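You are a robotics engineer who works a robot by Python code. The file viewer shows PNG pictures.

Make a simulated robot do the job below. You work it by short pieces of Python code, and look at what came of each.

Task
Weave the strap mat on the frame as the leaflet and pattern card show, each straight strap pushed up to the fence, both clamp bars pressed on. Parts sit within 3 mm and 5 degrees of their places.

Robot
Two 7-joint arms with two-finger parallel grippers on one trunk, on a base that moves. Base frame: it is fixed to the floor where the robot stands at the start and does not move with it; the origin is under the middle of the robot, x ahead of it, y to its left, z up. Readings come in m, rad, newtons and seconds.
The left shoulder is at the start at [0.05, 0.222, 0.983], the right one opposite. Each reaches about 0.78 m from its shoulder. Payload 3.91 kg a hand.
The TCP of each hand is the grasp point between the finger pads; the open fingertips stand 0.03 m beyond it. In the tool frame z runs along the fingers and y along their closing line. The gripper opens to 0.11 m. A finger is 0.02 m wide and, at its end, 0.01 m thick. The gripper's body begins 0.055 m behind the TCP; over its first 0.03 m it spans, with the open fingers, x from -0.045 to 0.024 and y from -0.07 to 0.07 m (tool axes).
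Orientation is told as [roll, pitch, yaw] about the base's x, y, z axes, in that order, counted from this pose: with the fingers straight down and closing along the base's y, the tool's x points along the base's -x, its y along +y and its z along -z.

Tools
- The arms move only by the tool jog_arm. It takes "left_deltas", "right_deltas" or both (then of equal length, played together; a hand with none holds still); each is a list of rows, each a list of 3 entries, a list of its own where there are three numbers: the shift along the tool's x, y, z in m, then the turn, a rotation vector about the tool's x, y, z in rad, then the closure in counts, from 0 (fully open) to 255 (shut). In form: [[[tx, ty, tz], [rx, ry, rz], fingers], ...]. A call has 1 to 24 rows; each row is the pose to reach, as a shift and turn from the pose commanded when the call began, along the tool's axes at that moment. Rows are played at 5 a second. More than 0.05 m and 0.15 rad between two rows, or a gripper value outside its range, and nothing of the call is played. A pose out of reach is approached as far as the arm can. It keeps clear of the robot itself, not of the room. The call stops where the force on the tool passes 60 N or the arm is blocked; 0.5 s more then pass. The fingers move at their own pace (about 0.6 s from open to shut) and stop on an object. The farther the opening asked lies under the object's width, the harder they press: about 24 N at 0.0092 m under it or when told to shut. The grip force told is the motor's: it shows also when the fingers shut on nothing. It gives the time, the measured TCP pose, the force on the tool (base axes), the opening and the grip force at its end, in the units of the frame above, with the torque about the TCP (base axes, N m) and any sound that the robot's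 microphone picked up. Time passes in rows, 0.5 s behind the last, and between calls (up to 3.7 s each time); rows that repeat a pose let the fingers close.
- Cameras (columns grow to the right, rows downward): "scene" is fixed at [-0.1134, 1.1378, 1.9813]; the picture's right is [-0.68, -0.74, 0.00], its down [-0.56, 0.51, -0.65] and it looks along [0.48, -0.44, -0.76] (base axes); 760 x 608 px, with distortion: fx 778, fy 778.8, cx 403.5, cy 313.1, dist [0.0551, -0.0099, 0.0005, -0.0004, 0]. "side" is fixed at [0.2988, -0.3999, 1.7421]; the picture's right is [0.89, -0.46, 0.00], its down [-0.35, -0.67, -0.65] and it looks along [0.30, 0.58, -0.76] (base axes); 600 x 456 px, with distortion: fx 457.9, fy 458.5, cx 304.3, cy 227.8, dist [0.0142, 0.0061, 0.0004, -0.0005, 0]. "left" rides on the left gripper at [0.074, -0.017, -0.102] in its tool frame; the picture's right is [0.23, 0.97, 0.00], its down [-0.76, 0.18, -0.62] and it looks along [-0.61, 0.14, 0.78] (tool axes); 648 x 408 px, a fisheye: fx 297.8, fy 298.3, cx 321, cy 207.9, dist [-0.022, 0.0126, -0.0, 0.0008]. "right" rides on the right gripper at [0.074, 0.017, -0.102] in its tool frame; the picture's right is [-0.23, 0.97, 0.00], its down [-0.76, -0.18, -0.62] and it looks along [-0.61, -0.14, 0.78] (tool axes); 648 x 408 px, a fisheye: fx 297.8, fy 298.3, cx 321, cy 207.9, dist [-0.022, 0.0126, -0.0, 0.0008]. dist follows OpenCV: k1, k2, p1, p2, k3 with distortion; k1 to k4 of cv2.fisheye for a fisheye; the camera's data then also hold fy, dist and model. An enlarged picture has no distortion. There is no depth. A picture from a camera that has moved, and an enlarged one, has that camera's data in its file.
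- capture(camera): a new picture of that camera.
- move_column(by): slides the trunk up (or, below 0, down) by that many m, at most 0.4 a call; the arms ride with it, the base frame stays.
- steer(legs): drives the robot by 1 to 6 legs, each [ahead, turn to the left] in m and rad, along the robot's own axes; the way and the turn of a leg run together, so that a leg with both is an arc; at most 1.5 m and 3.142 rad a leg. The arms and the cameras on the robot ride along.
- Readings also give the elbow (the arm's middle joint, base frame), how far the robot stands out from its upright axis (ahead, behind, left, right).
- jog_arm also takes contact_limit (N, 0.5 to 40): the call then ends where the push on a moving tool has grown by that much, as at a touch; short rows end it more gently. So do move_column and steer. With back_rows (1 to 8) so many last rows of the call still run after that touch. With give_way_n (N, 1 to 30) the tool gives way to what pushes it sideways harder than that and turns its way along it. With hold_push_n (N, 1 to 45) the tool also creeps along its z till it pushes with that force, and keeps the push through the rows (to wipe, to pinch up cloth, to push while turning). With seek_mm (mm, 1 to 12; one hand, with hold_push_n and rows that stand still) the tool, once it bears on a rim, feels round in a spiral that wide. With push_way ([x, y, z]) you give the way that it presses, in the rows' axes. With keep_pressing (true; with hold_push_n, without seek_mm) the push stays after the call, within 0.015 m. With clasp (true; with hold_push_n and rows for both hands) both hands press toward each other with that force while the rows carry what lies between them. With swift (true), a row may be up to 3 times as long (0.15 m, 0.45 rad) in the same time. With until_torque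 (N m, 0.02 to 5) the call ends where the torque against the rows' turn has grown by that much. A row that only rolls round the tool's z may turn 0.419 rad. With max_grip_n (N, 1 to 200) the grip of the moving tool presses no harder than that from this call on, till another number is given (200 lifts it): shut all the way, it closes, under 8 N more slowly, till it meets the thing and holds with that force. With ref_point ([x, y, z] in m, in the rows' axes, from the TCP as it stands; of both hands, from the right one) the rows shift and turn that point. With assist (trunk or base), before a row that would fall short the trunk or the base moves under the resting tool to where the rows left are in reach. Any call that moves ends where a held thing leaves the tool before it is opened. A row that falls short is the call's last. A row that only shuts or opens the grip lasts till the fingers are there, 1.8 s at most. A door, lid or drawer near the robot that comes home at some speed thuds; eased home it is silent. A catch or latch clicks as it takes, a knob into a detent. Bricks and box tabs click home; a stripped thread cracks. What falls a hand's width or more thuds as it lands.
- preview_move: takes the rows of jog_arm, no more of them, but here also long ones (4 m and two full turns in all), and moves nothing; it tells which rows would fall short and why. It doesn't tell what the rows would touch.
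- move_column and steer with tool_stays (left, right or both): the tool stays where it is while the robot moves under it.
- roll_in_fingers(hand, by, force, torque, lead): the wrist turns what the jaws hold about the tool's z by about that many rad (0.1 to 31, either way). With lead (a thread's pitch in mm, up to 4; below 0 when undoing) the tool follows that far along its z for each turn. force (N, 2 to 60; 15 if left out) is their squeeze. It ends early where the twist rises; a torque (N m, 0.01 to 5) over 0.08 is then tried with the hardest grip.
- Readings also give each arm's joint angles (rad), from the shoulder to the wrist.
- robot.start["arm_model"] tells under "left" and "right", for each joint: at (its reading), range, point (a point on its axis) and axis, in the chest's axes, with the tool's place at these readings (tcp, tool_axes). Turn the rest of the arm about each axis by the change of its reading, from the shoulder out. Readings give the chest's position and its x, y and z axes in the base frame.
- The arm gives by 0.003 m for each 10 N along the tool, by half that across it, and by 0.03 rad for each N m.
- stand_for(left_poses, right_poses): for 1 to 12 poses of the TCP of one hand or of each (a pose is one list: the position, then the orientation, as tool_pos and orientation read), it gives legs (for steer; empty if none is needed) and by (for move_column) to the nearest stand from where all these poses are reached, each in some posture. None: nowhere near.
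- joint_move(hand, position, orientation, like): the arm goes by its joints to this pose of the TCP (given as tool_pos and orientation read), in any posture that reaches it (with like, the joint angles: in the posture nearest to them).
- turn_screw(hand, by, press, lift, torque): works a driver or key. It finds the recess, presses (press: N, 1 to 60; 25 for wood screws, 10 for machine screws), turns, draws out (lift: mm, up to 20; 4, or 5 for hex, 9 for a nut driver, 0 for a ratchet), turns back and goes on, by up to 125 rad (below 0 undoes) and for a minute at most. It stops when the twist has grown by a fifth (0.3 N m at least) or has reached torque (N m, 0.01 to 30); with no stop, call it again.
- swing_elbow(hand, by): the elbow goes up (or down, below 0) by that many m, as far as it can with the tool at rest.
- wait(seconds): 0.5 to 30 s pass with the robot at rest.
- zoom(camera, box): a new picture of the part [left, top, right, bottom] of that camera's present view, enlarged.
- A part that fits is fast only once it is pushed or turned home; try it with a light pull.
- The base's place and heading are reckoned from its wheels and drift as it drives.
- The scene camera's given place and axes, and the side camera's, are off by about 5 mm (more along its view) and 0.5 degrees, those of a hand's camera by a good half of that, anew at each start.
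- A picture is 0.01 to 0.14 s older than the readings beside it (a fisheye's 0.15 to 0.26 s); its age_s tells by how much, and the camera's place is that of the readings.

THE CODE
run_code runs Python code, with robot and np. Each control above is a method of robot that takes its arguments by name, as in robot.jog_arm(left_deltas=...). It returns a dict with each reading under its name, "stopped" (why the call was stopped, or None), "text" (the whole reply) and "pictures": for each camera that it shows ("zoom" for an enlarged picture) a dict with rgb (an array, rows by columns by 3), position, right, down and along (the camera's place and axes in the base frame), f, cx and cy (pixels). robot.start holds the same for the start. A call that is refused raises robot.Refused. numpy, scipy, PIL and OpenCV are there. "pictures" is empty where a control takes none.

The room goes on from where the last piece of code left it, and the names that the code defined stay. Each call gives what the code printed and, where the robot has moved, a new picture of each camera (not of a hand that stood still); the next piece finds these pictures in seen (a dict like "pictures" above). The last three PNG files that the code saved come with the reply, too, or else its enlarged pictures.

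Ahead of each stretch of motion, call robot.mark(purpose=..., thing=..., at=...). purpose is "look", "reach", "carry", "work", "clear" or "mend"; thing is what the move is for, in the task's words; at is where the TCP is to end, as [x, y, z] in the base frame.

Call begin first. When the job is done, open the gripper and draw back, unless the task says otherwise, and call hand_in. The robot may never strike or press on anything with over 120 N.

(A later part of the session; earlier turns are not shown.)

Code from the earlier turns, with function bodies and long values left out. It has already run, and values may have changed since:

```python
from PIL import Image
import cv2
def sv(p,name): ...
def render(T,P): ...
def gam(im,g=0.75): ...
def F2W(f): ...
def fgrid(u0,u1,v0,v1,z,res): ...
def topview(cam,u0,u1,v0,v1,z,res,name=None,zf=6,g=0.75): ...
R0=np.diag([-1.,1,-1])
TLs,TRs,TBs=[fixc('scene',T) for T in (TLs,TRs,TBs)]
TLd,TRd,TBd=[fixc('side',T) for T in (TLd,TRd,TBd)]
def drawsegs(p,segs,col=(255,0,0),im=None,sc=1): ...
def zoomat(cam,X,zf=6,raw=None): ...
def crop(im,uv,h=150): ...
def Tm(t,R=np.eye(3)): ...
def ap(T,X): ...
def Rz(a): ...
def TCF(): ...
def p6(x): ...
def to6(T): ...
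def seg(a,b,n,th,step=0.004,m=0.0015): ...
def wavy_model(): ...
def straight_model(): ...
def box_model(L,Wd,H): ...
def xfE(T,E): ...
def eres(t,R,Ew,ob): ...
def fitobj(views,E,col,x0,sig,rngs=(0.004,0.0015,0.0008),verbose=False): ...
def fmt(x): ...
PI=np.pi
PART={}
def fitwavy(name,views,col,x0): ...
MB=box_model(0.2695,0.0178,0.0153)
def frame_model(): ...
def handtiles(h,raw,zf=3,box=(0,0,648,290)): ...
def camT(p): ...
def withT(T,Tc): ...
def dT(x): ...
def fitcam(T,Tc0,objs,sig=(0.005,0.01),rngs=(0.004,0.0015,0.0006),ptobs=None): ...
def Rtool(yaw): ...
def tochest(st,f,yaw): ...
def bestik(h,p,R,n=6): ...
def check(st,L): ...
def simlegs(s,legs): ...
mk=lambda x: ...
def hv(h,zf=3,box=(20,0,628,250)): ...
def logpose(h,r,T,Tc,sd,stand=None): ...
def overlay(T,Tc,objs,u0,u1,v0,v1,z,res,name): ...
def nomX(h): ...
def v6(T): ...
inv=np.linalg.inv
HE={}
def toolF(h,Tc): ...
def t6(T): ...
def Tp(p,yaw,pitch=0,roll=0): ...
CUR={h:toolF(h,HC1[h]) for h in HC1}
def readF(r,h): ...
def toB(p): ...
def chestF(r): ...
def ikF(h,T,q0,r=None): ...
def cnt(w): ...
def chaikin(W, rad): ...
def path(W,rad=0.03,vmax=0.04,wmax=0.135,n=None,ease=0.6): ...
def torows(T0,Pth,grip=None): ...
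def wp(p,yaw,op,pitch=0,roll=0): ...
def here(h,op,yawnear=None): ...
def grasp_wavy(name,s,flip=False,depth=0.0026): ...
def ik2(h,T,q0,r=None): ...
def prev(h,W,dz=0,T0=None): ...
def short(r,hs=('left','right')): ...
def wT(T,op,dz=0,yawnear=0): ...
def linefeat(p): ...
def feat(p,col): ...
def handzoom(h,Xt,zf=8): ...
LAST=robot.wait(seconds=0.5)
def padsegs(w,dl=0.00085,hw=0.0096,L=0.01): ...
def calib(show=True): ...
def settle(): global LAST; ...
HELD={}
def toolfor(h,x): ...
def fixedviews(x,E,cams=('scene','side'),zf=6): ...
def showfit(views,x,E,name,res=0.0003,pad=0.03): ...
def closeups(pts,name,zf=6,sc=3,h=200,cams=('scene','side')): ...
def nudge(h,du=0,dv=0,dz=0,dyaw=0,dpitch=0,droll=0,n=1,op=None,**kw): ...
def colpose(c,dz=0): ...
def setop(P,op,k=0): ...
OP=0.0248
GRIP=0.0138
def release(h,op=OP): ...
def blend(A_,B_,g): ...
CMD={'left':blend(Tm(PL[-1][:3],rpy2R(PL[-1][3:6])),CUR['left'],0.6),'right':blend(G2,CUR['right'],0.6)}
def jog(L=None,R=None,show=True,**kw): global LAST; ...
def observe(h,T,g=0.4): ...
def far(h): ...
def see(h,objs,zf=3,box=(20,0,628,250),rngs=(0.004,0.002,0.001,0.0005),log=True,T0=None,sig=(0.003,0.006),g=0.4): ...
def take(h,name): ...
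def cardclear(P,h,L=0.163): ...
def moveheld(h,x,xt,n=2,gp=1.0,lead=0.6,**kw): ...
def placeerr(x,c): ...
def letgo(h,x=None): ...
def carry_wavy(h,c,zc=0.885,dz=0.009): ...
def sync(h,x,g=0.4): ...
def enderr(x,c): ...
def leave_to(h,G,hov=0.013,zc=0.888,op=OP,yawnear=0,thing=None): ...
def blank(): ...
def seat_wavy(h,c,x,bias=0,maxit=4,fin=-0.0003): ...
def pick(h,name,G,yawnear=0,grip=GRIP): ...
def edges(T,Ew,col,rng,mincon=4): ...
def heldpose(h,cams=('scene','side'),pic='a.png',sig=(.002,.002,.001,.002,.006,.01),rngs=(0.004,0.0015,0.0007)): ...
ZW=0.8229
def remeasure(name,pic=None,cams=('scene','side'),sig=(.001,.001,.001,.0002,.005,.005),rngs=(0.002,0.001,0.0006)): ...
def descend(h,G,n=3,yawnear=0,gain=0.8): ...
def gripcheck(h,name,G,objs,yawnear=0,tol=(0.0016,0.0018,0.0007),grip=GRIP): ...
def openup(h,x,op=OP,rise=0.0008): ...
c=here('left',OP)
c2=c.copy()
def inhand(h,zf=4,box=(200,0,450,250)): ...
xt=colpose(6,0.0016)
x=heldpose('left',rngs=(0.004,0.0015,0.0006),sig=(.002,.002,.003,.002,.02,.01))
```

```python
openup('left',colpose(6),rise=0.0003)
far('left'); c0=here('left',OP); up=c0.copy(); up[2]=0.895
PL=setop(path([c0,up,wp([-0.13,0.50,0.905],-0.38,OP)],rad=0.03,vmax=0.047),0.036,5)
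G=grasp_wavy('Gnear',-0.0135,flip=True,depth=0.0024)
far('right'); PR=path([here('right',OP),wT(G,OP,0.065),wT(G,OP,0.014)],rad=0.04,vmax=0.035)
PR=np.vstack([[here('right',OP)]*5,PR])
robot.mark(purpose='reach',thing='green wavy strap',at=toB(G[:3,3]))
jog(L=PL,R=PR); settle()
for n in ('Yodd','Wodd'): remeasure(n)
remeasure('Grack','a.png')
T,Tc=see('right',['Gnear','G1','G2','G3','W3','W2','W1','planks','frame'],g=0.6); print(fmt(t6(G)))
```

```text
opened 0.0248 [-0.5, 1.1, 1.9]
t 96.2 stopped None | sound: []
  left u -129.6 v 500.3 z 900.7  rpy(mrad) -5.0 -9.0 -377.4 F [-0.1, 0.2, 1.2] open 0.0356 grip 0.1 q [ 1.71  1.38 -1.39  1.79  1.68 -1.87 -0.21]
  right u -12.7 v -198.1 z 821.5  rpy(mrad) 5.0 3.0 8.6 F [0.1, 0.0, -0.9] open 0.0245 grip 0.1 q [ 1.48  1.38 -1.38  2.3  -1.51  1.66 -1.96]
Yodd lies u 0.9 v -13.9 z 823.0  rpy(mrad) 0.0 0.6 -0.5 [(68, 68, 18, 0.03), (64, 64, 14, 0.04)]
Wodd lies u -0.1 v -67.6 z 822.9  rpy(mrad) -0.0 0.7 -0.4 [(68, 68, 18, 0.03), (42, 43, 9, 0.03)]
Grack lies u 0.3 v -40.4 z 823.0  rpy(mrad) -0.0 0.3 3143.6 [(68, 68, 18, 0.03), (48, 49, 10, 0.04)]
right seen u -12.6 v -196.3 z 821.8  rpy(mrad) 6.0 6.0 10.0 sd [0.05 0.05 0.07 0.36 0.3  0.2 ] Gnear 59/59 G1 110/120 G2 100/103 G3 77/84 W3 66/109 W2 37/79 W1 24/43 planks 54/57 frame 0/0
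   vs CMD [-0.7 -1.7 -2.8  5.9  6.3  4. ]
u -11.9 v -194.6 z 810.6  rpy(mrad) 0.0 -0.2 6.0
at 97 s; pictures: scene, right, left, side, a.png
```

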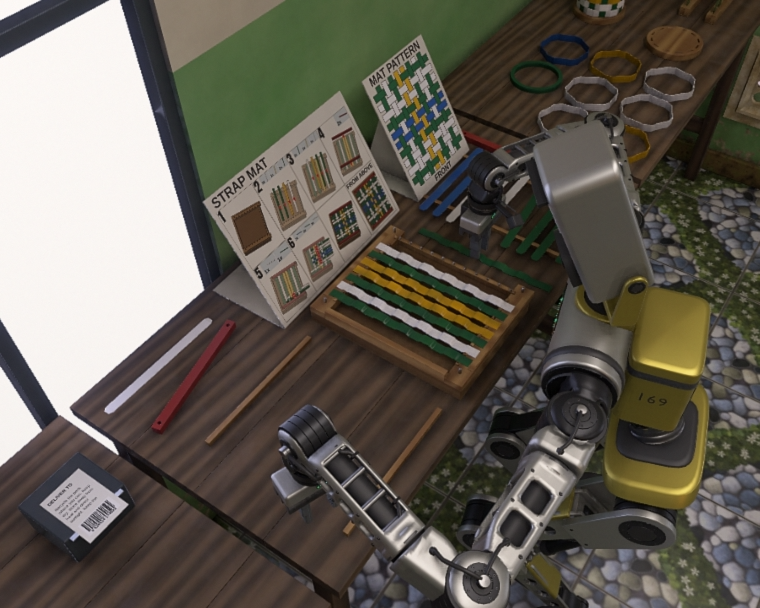

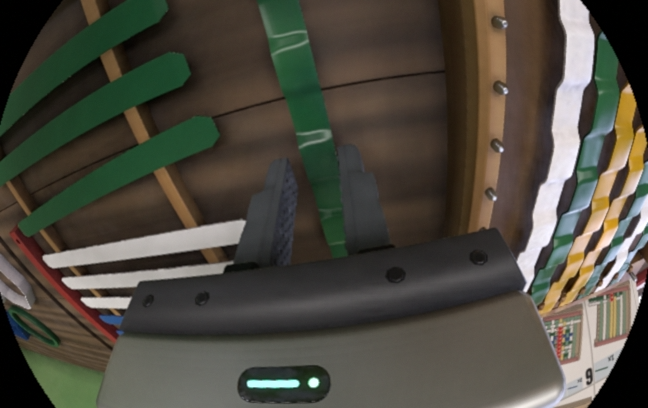

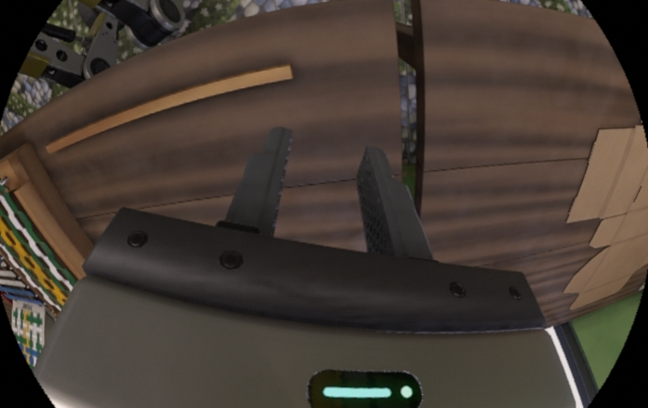

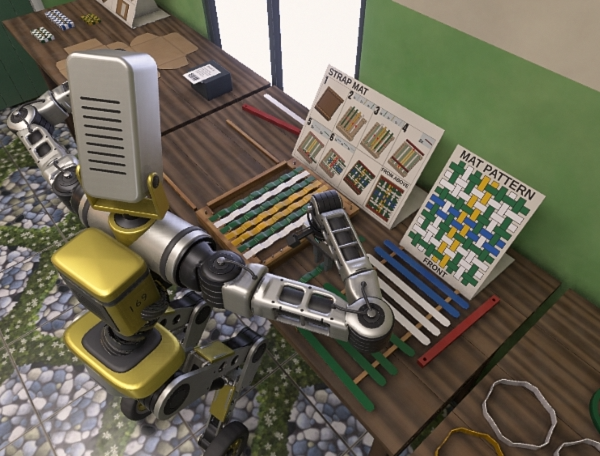

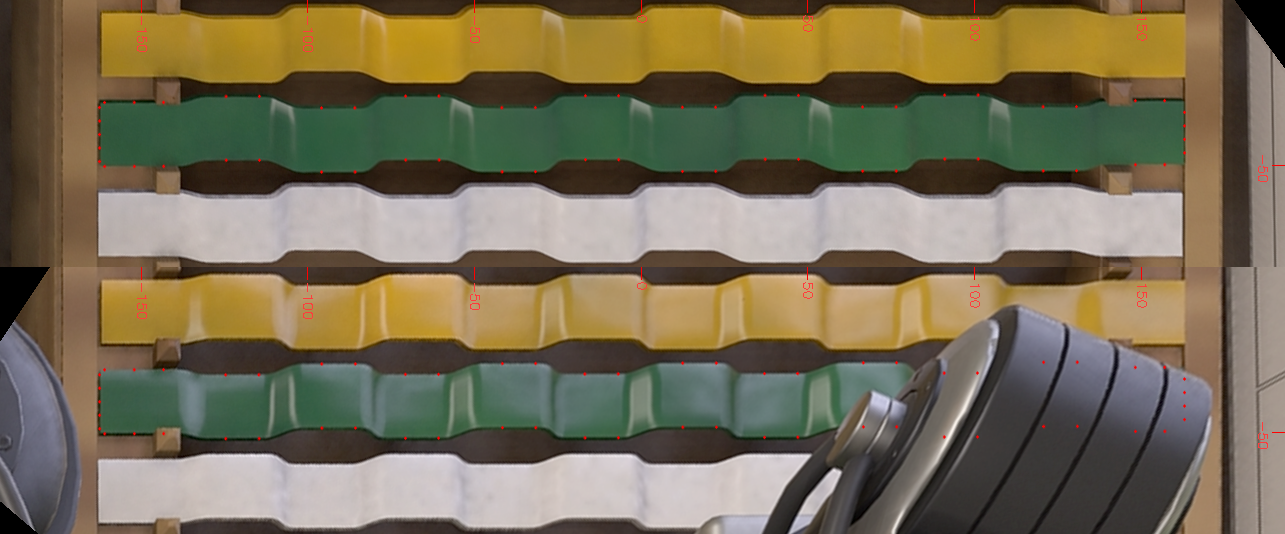

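```python
ok=gripcheck('right','Gnear',G,['Gnear','G1','G2','G3','planks'],tol=(0.001,0.002,0.0007)); blank(); print(LAST['chest position'])
if ok:
    robot.mark(purpose='carry',thing='green wavy strap',at=toB(toolfor('right',colpose(8))[:3,3]))
    jog(R=carry_wavy('right',8,dz=0.011)); settle()
    x=heldpose('right'); x=sync('right',x); print(placeerr(x,8))
```

```text
right seen u -12.1 v -193.9 z 812.4  rpy(mrad) 1.1 -2.1 2.4 sd [0.08 0.12 0.12 1.07 0.5  0.29] Gnear 58/58 G1 120/120 G2 94/94 G3 65/75 planks 50/54
   vs CMD [-0.4  0.4  0.7 -0.  -3.1 -3.6]
  grasp err [-0.2  0.7  1.8] F [0.3, 0.8, 0.2]
[0.2399, 0.3002, 0.9901]
at 98 s; pictures: scene, right, side, a.png
```

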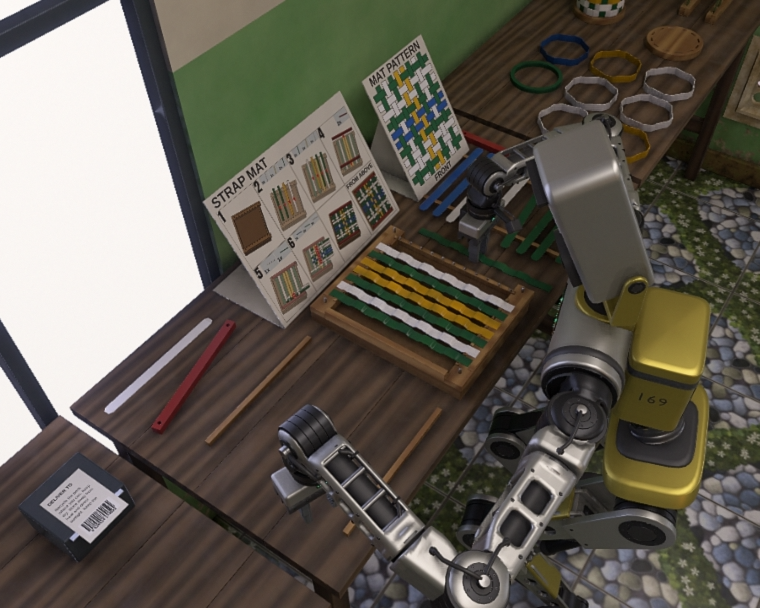

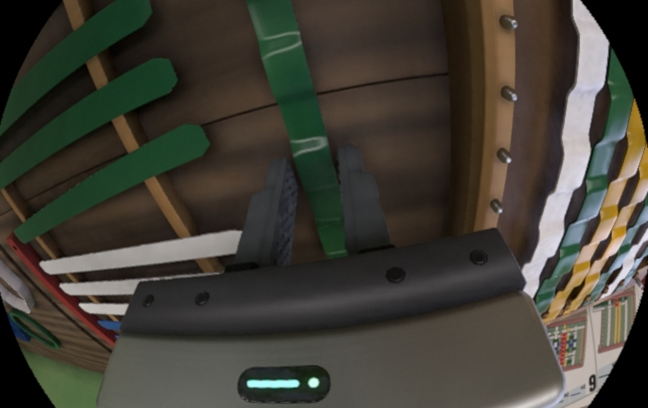

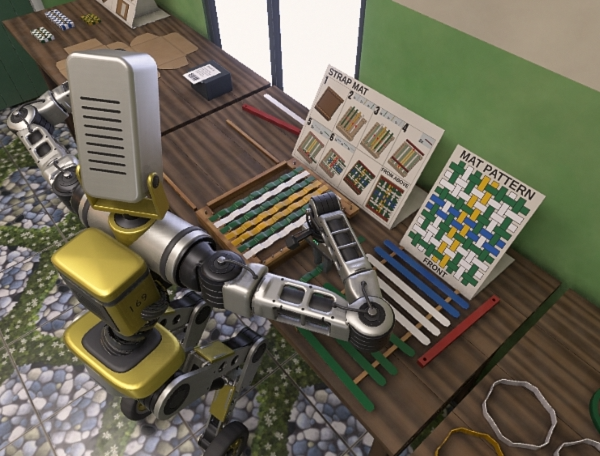

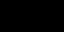

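```python
nudge('right',dz=-0.0016,dv=-0.0003,n=2); settle()
T,Tc=see('right',['Gnear','G1','G2','G3','planks'],g=0.3); e=CUR['right'][:3,3]-G[:3,3]; print(e*1e3,LAST['chest position']); blank()
if abs(e[2])<0.0008 and abs(e[0])<0.0012:
    jog(R=[here('right',GRIP)]); take('right','Gnear'); assert LAST['right_grip_force']>5 and LAST['right_opening']>0.017
    robot.mark(purpose='carry',thing='green wavy strap',at=toB(toolfor('right',colpose(8))[:3,3]))
    jog(R=carry_wavy('right',8,dz=0.011)); settle()
    x=heldpose('right'); x=sync('right',x); print(placeerr(x,8))
```

```text
t 98.7 stopped None | sound: []
  right u -11.0 v -195.3 z 809.8  rpy(mrad) -1.0 -1.0 -0.4 F [0.2, -1.5, -0.4] open 0.0245 grip 0.0 q [ 1.46  1.36 -1.4   2.3  -1.55  1.63 -1.95]
right seen u -11.2 v -194.2 z 810.6  rpy(mrad) 1.2 -2.5 2.1 sd [0.08 0.12 0.12 1.05 0.49 0.29] Gnear 58/58 G1 120/120 G2 91/91 G3 66/73 planks 49/54
   vs CMD [ 0.6  0.3  0.3  0.  -2.6 -2.8]
[0.6332 0.3956 0.0119] [0.2399, 0.3002, 0.9901]
t 99.8 stopped None | sound: []
  right u -11.0 v -195.2 z 809.7  rpy(mrad) -1.0 -1.0 1.6 F [-0.1, -0.2, 0.2] open 0.0182 grip 11.4 q [ 1.46  1.36 -1.4   2.3  -1.55  1.63 -1.95]
Gnear in hand u 14.2 v -0.5 z 29.8  rpy(mrad) -1.2 -2.3 3137.7
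t 101.7 stopped None | sound: []
  right u 13.8 v -91.9 z 864.3  rpy(mrad) -1.0 -1.0 1.6 F [-0.4, -0.4, -0.2] open 0.0183 grip 11.6 q [ 1.61  0.94 -1.38  2.1  -1.44  1.76 -1.7 ]
Gnear held u 0.5 v -92.5 z 835.4  rpy(mrad) 0.0 -1.5 3146.1 [(62, 62, 18, 0.03), (28, 28, 4, 0.08)]
   vs CMD [ 0.6  2.1  1.5 -0.   1.5  4.5]
[ 0.5  2.  12.5  0.  -1.5  4.5]
at 102 s; pictures: scene, right, side, a.png
```

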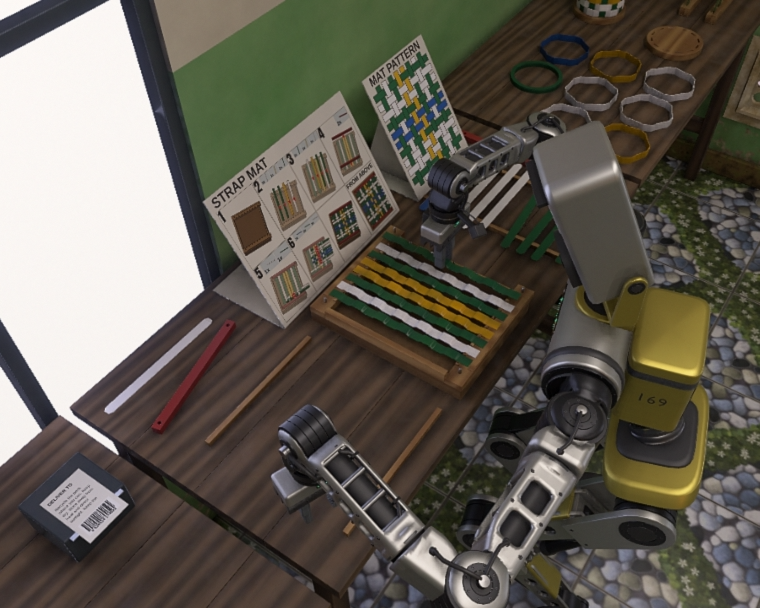

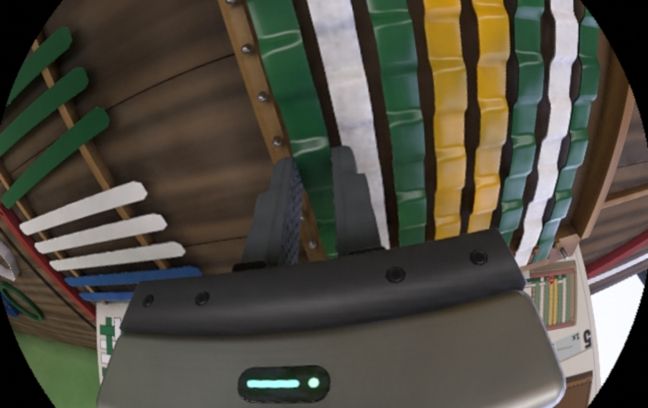

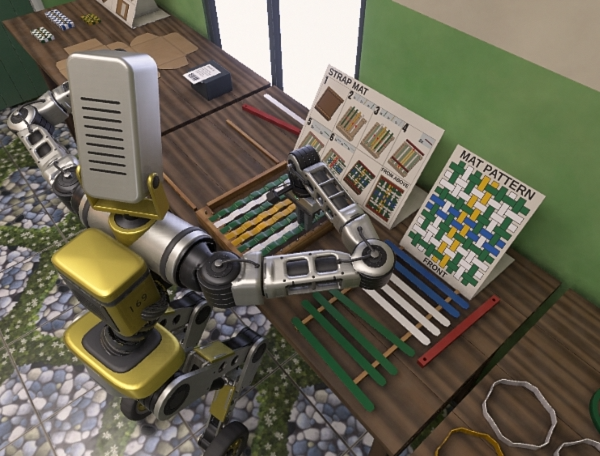

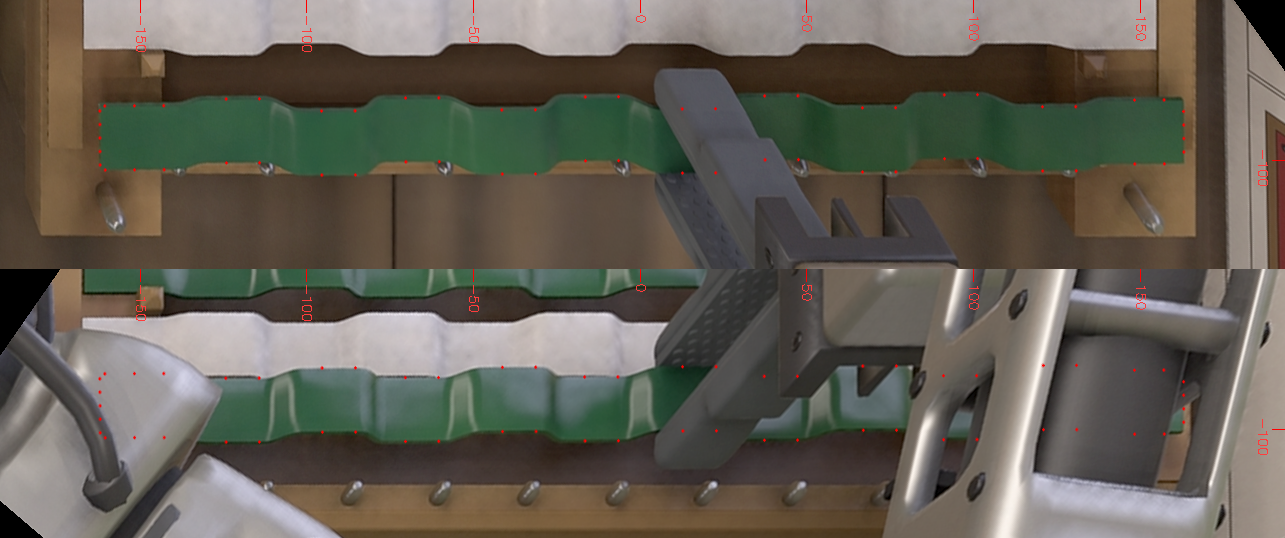

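```python
xt=colpose(8,0.0008); xt[1]+=0.0007; xt[5]+=0.002; xt[0]+=0.0003
moveheld('right',x,xt,n=4,gp=0.5,lead=0.3)
x=heldpose('right',rngs=(0.004,0.0015,0.0006),sig=(.002,.002,.003,.002,.02,.01)); print(np.round(enderr(x,8),2))
```

```text
t 103.3 stopped None | sound: []
  right u 13.4 v -95.3 z 853.1  rpy(mrad) -1.0 -2.0 -4.4 F [-0.7, 1.1, 0.2] open 0.0183 grip 11.5 q [ 1.61  0.96 -1.41  2.12 -1.45  1.72 -1.7 ]
Gnear held u -0.6 v -94.5 z 824.6  rpy(mrad) 0.0 -0.2 -3142.8 [(62, 62, 18, 0.04), (25, 27, 4, 0.04)]
[-0.6   0.17 -0.17  1.73  1.67]
at 103 s; pictures: scene, right, side, a.png
```

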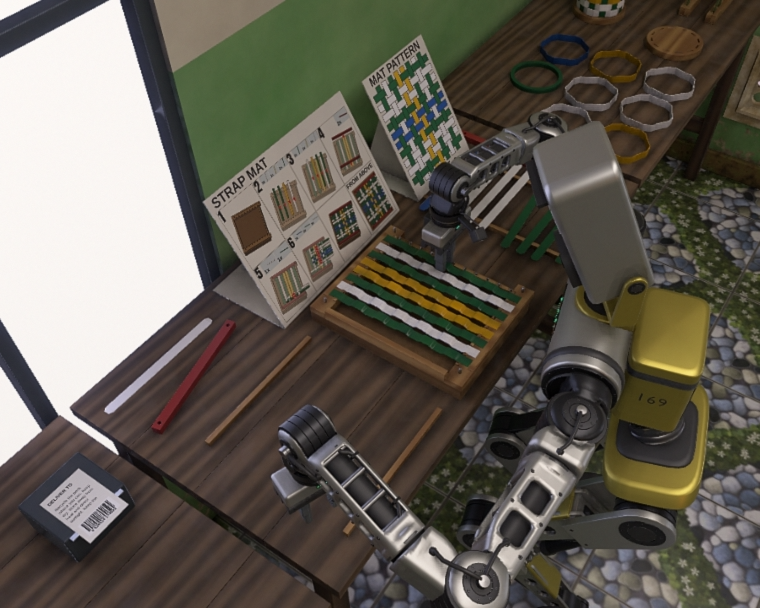

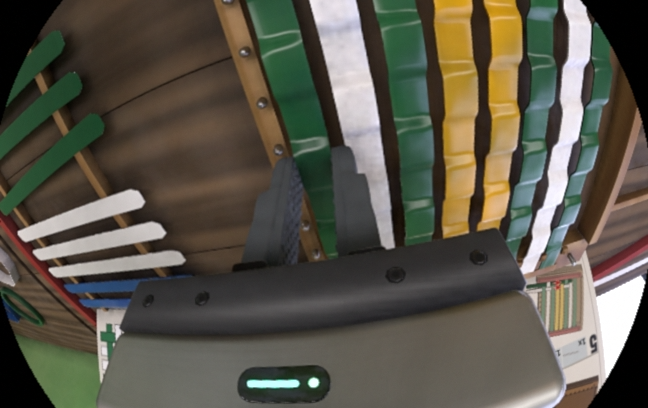

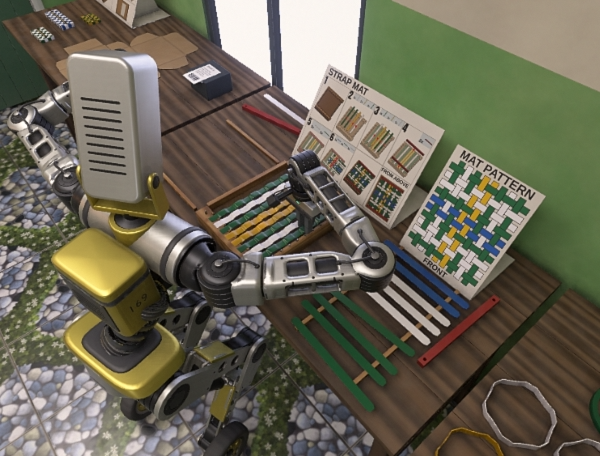

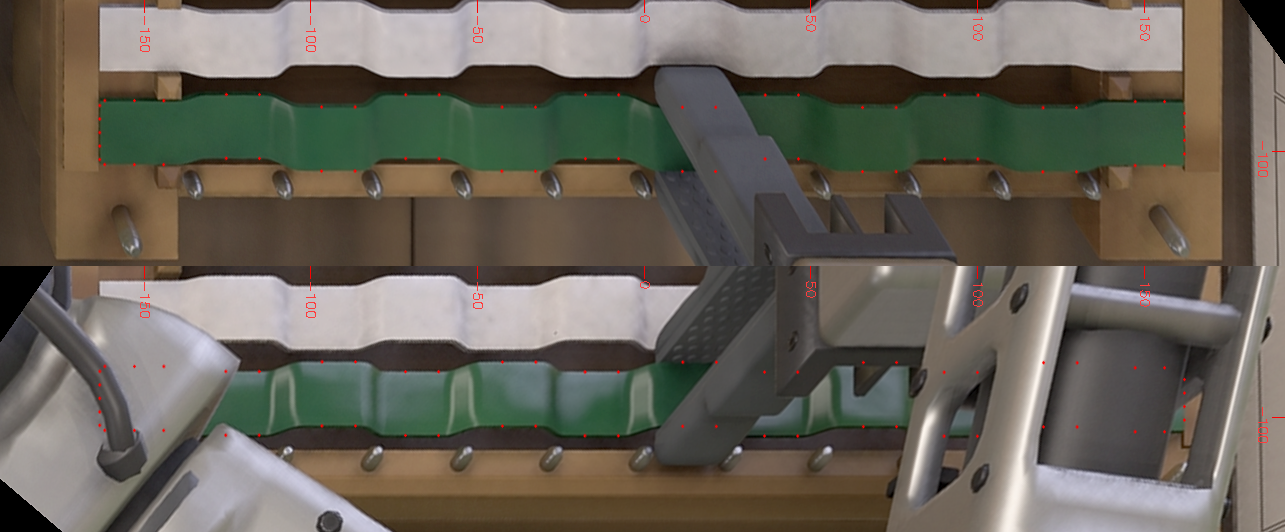

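```python
nudge('right',du=0.0004,dz=-0.0013)
x=heldpose('right',rngs=(0.004,0.0015,0.0006),sig=(.002,.002,.003,.002,.02,.01),pic=None); e=enderr(x,8); print(np.round(e,2)); blank()
if max(e[3:])<1.1 and -0.5<e[0]<0.9:
    openup('right',colpose(8),rise=0.0003)
    ZB=0.0153
    def grasp_bar(name,yaw,s=0,tip=0.0062): return p6(PART[name]['x'])@Tm([s,0,-ZB+tip+0.03],Rtool(yaw))
    G=grasp_bar('barR',PI); print(fmt(t6(G)))
    far('right'); c0=here('right',OP); up=c0.copy(); up[2]=0.885
    PR=setop(path([c0,up,wp([0.02,-0.35,0.885],-1.7,OP),wT(G,OP,0.06,-PI),wT(G,OP,0.022,-PI)],rad=[0.025,0.1,0.035],vmax=0.045,wmax=0.145),0.0285,6); print(len(PR))
    t=prev('right',PR[len(PR)%2^1::2]); print(t); assert 'every row' in t
    robot.mark(purpose='reach',thing='clamp bar',at=toB(G[:3,3]))
    jog(R=PR); settle()
    for n in ('Wodd','Gnear'): remeasure(n)
    T,Tc=see('right',['B1','B2','W1','W2','W3','G1','barR','planks'],g=0.5)
    i1,_=topview('scene',-0.19,0.19,-0.15,0.16,ZW,0.0004); i2,_=topview('side',-0.19,0.19,-0.15,0.16,ZW,0.0004); Image.fromarray(np.hstack([i1,i2])).save('a.png')
```

```text
t 103.8 stopped None | sound: []
  right u 13.8 v -95.4 z 850.5  rpy(mrad) -1.0 0.0 -4.4 F [-1.7, 2.1, 1.4] open 0.0183 grip 11.5 q [ 1.61  0.96 -1.41  2.12 -1.46  1.72 -1.71]
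Gnear held u -0.1 v -94.6 z 823.1  rpy(mrad) 0.0 -0.4 -3142.8 [(62, 62, 18, 0.02), (25, 27, 4, 0.02)]
[-0.1   0.07 -0.27  0.26  0.14]
opened 0.0244 [-0.6, -0.5, 0.7]
u 35.6 v -546.0 z 813.7  rpy(mrad) 0.0 0.1 3140.7
25
every row is in reach
t 110.3 stopped None | sound: []
  right u 35.1 v -550.6 z 835.8  rpy(mrad) -2.0 1.0 -3138.4 F [-0.7, 0.2, 0.2] open 0.0284 grip 0.0 q [ 1.6   1.76 -1.46  1.38 -1.6   1.7  -0.13]
Wodd lies u 0.0 v -67.6 z 823.0  rpy(mrad) -0.0 0.6 -0.4 [(68, 68, 18, 0.04), (68, 68, 18, 0.03)]
Gnear lies u 0.3 v -94.3 z 822.9  rpy(mrad) 0.0 -0.6 3141.2 [(68, 68, 18, 0.03), (68, 68, 18, 0.03)]
right seen u 34.3 v -547.8 z 835.4  rpy(mrad) -1.6 1.2 3136.1 sd [0.06 0.06 0.04 0.28 0.18 0.15] B1 85/85 B2 107/119 W1 120/120 W2 120/120 W3 94/109 G1 68/96 barR 1/2 planks 25/86
   vs CMD [-1.4 -1.8 -0.3  1.6 -1.1 -4.6]
at 111 s; pictures: scene, right, side, a.png
```

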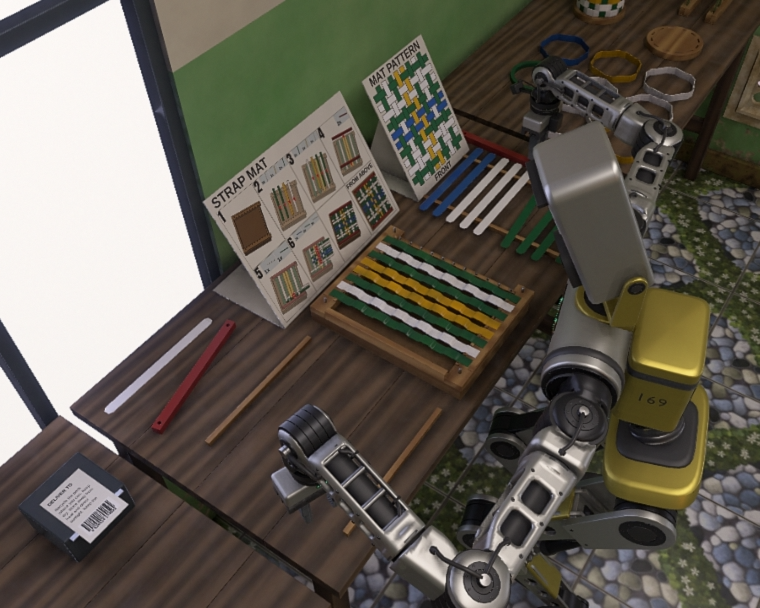

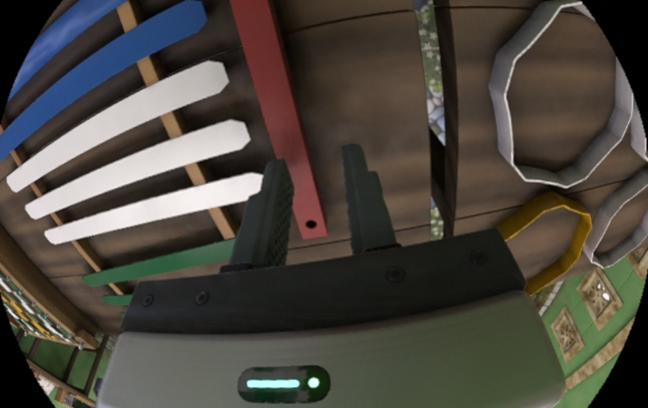

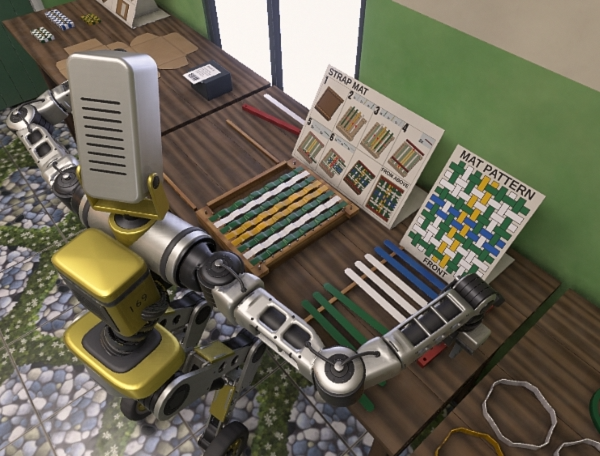

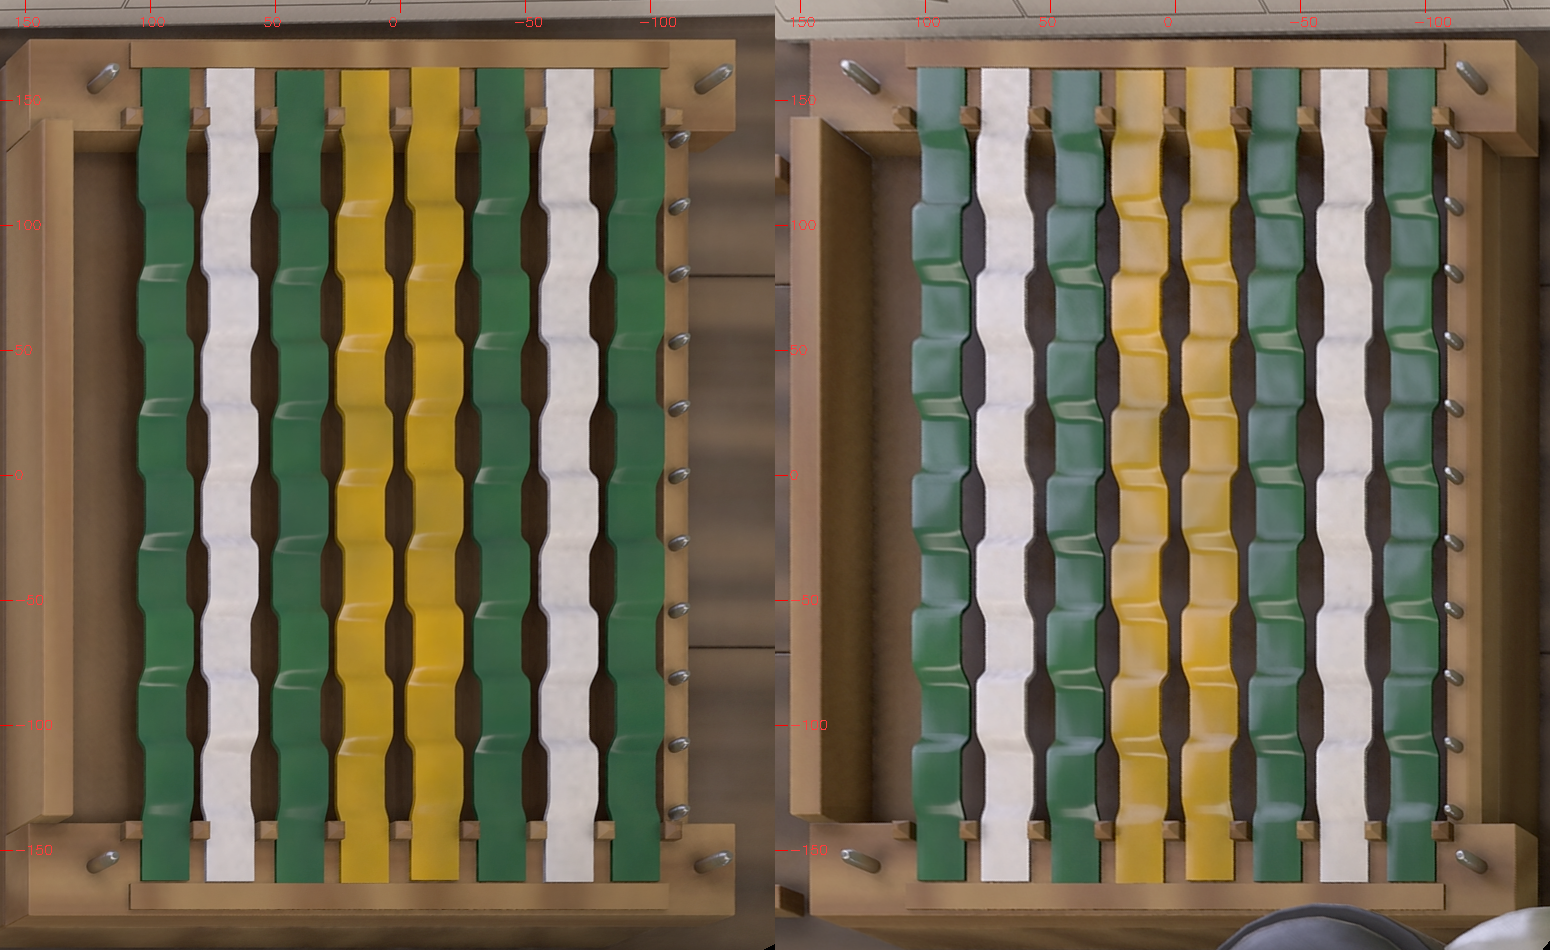

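```python
def patchviews(pts,res=0.00005,hw=0.007,cams=('scene','side')):
    rows=[]
    for cam in cams:
        row=[]
        for f in pts:
            p=zoomat(cam,F2W(f)); P=fgrid(f[0]-hw,f[0]+hw,f[1]-hw,f[1]+hw,f[2],res); im=gam(render([p],P)).copy()[:int(2*hw/res),:int(2*hw/res)]; c=int(hw/res)
            for k in range(-4,5): cv2.circle(im,(c+int(k*0.001/res),c),1,(255,0,0),-1); cv2.circle(im,(c,c+int(k*0.001/res)),1,(255,0,0),-1)
            row.append(im)
        rows.append(np.hstack(row))
    return np.vstack(rows)
Image.fromarray(patchviews([[su*0.156,sv_*0.1215,0.8345] for su in (1,-1) for sv_ in (1,-1)])).save('a.png')
hs=[ap(p6(PART[n]['x']),[s,0,0]) for n in ('barR','barL') for s in (0.1215,-0.1215)]
rows=[]
for Ts_ in ((TRs,TBs),(TRd,TBd)):
    row=[]
    for i,f in enumerate(hs):
        hw=0.007;res=0.00005; im=gam(render(Ts_[i//2],fgrid(f[0]-hw,f[0]+hw,f[1]-hw,f[1]+hw,f[2],res))).copy()[:280,:280]
        for k in range(-4,5): cv2.circle(im,(140+20*k,140),1,(0,255,0),-1); cv2.circle(im,(140,140+20*k),1,(0,255,0),-1)
        row.append(im)
    rows.append(np.hstack(row))
Image.fromarray(np.vstack(rows)).save('b.png')
```

```text
at 111 s; pictures: a.png, b.png
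```

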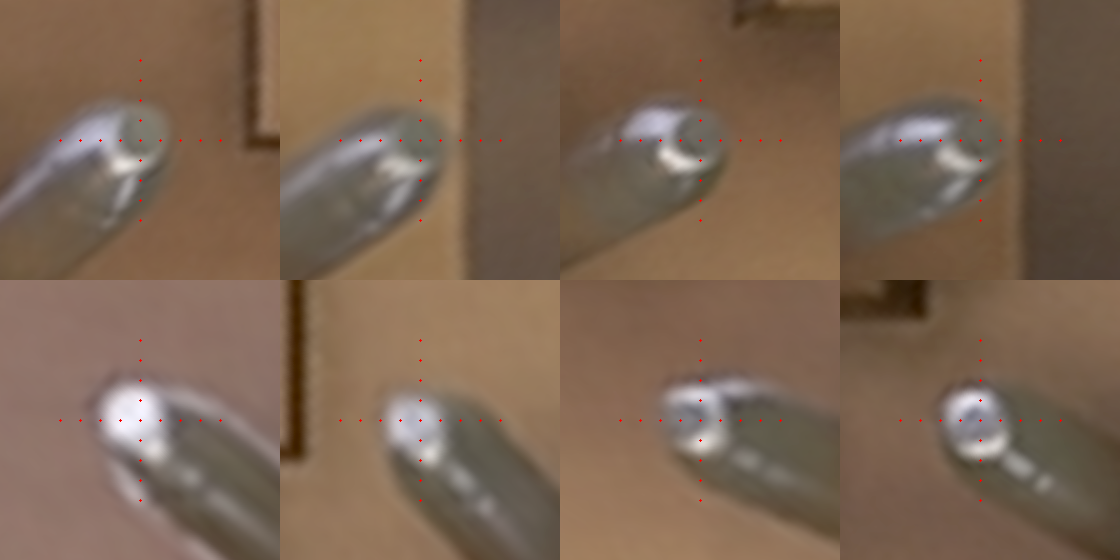

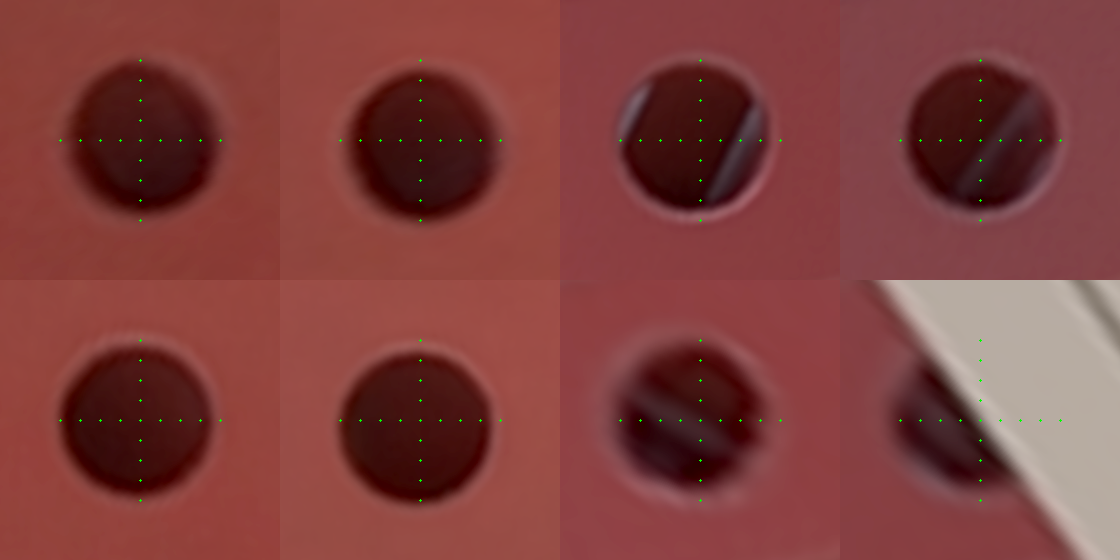

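```python
jog(R=descend('right',G,n=4,yawnear=-PI),show=False)
jog(R=[here('right',0,-PI)]); take('right','barR')
ZBAR=0.8229+ZB
def barpose(su,dz=0,yaw=PI/2): return np.array([su*0.156,0,ZBAR+dz,0,0,yaw])
far('right'); Th=toolfor('right',barpose(-1,0.018)); print(fmt(t6(Th)))
c0=here('right',0,-PI); up=c0.copy(); up[2]=0.885
PR=path([c0,up,wp([0.01,-0.30,0.895],-2.3,0),wp([-0.02,-0.03,0.895],-1.7,0),wT(Th,0,0.014,-PI/2),wT(Th,0,0,-PI/2)],rad=[0.03,0.1,0.09,0.012],vmax=0.042,wmax=0.14); print(len(PR))
PP=np.vstack([PR[len(PR)%2^1::2],[wT(Th,0,-0.02,-PI/2)]]); print(prev('right',PP)); blank()
```

```text
t 112.3 stopped None | sound: []
  right u 34.8 v -545.3 z 823.0  rpy(mrad) -4.0 3.0 3138.8 F [-0.7, -1.0, 22.0] open 0.0 grip 18.3 q [ 1.58  1.77 -1.49  1.38 -1.58  1.65 -0.12]
barR in hand u 0.3 v -0.3 z 20.9  rpy(mrad) 0.9 0.6 3139.7
u -155.6 v -0.3 z 877.1  rpy(mrad) -0.9 0.6 -1572.6
19
every row is in reach
at 112 s; pictures: scene, right, side, a.png
```

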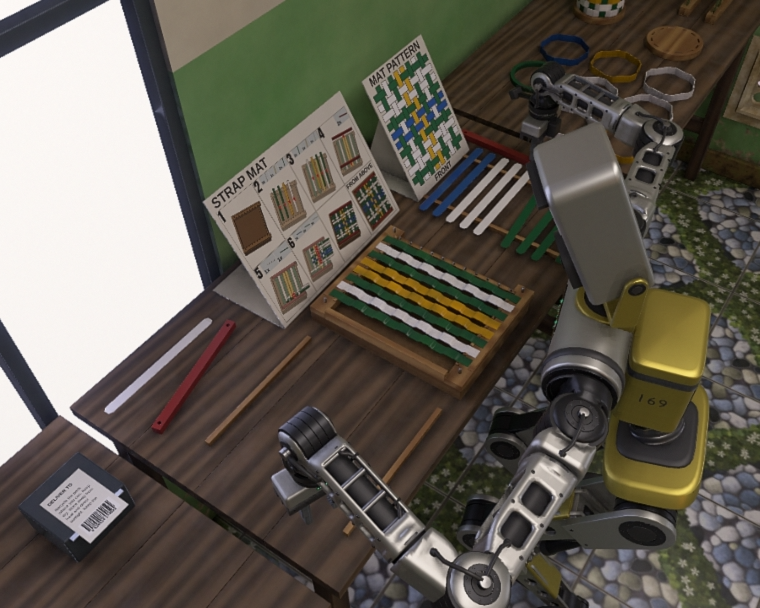

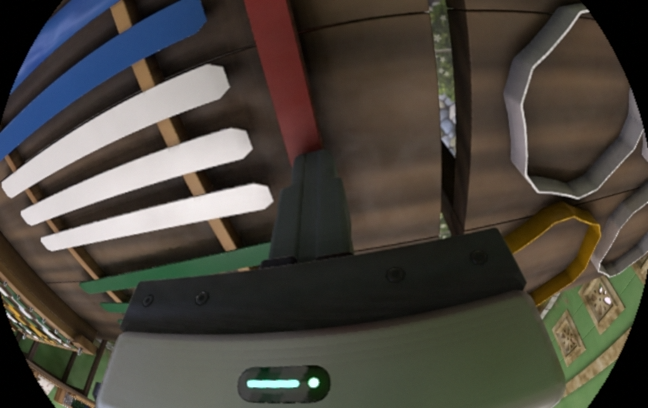

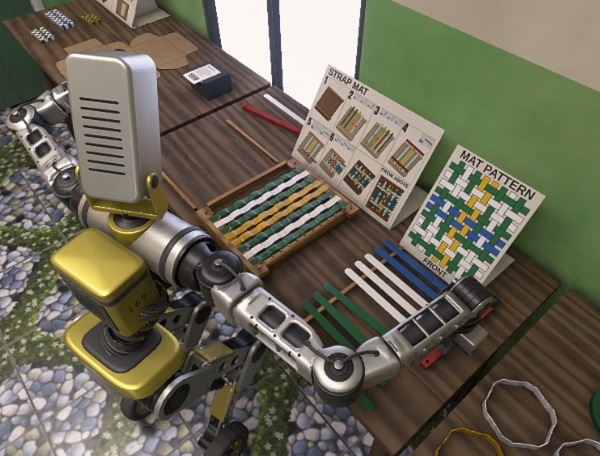

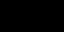

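```python
HELD.pop('right')
i1,Ts_=topview('scene',-0.14,0.30,-0.64,-0.46,0.7928,0.0005); i2,Td_=topview('side',-0.14,0.30,-0.64,-0.46,0.7928,0.0005)
Th_=hv('right'); Tc=TCF()@readF(LAST,'right')@HE['right']
i3=overlay(Th_,Tc,[],-0.14,0.30,-0.64,-0.46,0.7928,0.0005,None)
Image.fromarray(np.hstack([i1,i2,i3])).save('a.png')
```

```text
at 112 s; pictures: a.png
```

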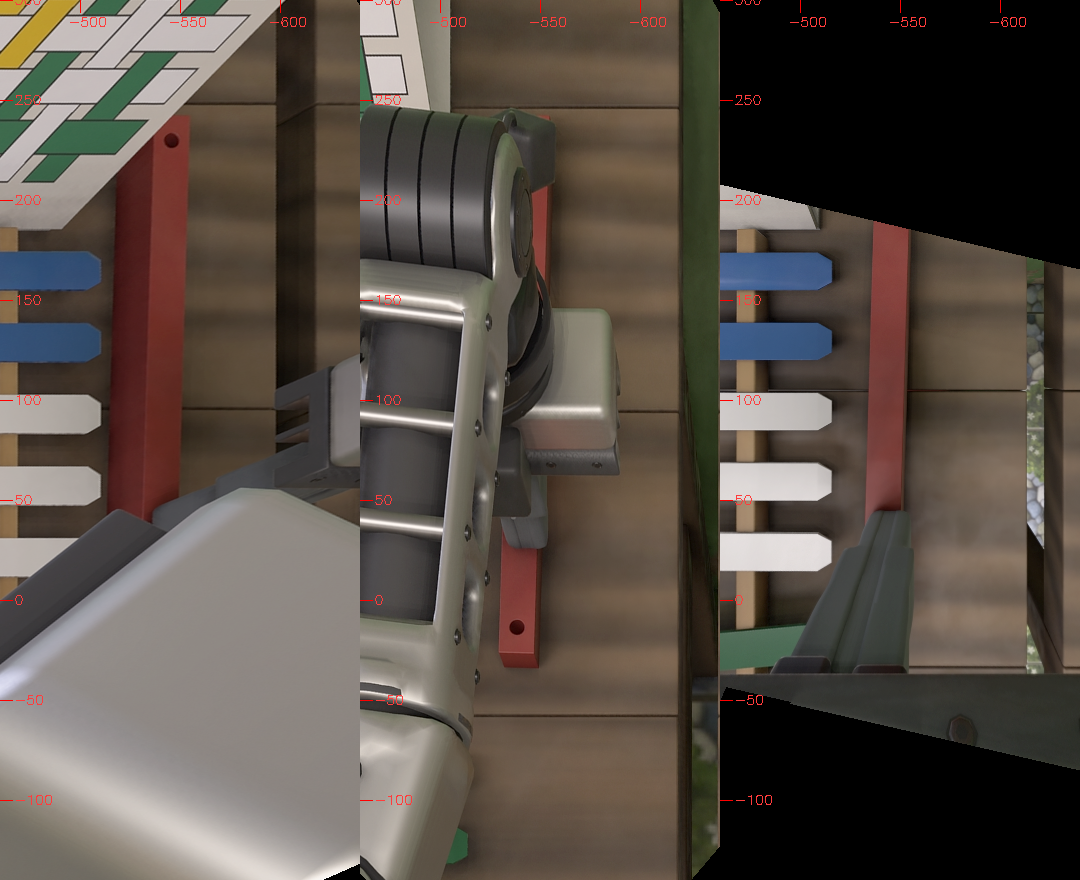

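```python
x,st=fitobj([Ts_,Td_],MB,'R',[0.108,-0.542,0.7928,0,0,-0.029],[.005,.005,.001,.0002,.002,.02]); print(fmt(x),st); PART['barR']['x']=x
G=grasp_bar('barR',PI); print(fmt(t6(G)))
far('right'); c0=here('right',0,-PI); up=c0.copy(); up[2]=0.840
PR=path([c0,up,wT(G,0,0.024,-PI)],rad=0.006,n=6); PR=setop(PR,0.030,2); print(np.round(PR,4))
robot.mark(purpose='mend',thing='clamp bar',at=toB(G[:3,3]))
jog(R=PR); settle()
T,Tc=see('right',['B1','B2','W1','W2','W3','G1','planks'],g=0.6)
def barfit_hand(T,Tc,name):
    TT=withT(T,Tc); x,st=fitobj([TT],MB,'R',PART[name]['x'],[.0005,.004,.0005,.0002,.001,.02]); print(name,'by hand cam',fmt(x),st); return x
barfit_hand(T,Tc,'barR')
overlay(T,Tc,[PART[k] for k in ('barR','B1','B2','W1')],-0.05,0.27,-0.62,-0.46,0.7928,0.0004,'a.png')
```

```text
u 108.4 v -542.0 z 792.7  rpy(mrad) -0.0 0.5 -29.2 [(75, 78, 4, 0.05), (44, 59, 13, 0.09)]
u 108.4 v -542.0 z 813.6  rpy(mrad) 0.0 -0.5 3112.4
[[ 0.036  -0.5455  0.823  -0.0002  0.0002 -3.142   0.    ]
 [ 0.0381 -0.5454  0.8389 -0.0002  0.0002 -3.1428  0.    ]
 [ 0.0603 -0.5443  0.8392 -0.0001 -0.     -3.1517  0.03  ]
 [ 0.0828 -0.5433  0.8384 -0.     -0.0002 -3.1606  0.03  ]
 [ 0.0993 -0.5425  0.8379  0.     -0.0004 -3.1672  0.03  ]
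 [ 0.1084 -0.542   0.8376  0.     -0.0005 -3.1708  0.03  ]]
t 114.0 stopped None | sound: []
  right u 109.0 v -540.9 z 836.9  rpy(mrad) -2.0 0.0 3116.8 F [0.3, -0.6, 0.4] open 0.0303 grip 0.0 q [ 1.56  1.5  -1.4   1.07 -1.65  1.7  -0.14]
right seen u 107.8 v -539.0 z 836.8  rpy(mrad) 0.2 4.2 3116.3 sd [0.12 0.07 0.04 0.32 0.3  0.18] B1 120/120 B2 111/120 W1 105/105 W2 97/104 W3 65/72 G1 0/0 planks 19/83
   vs CMD [-0.6  3.  -0.7 -0.3 -4.6  3.9]
barR by hand cam u 109.8 v -541.1 z 788.1  rpy(mrad) -0.0 0.8 -27.6 [(92, 97, 10, 0.05)]
at 114 s; pictures: scene, right, side, a.png
```

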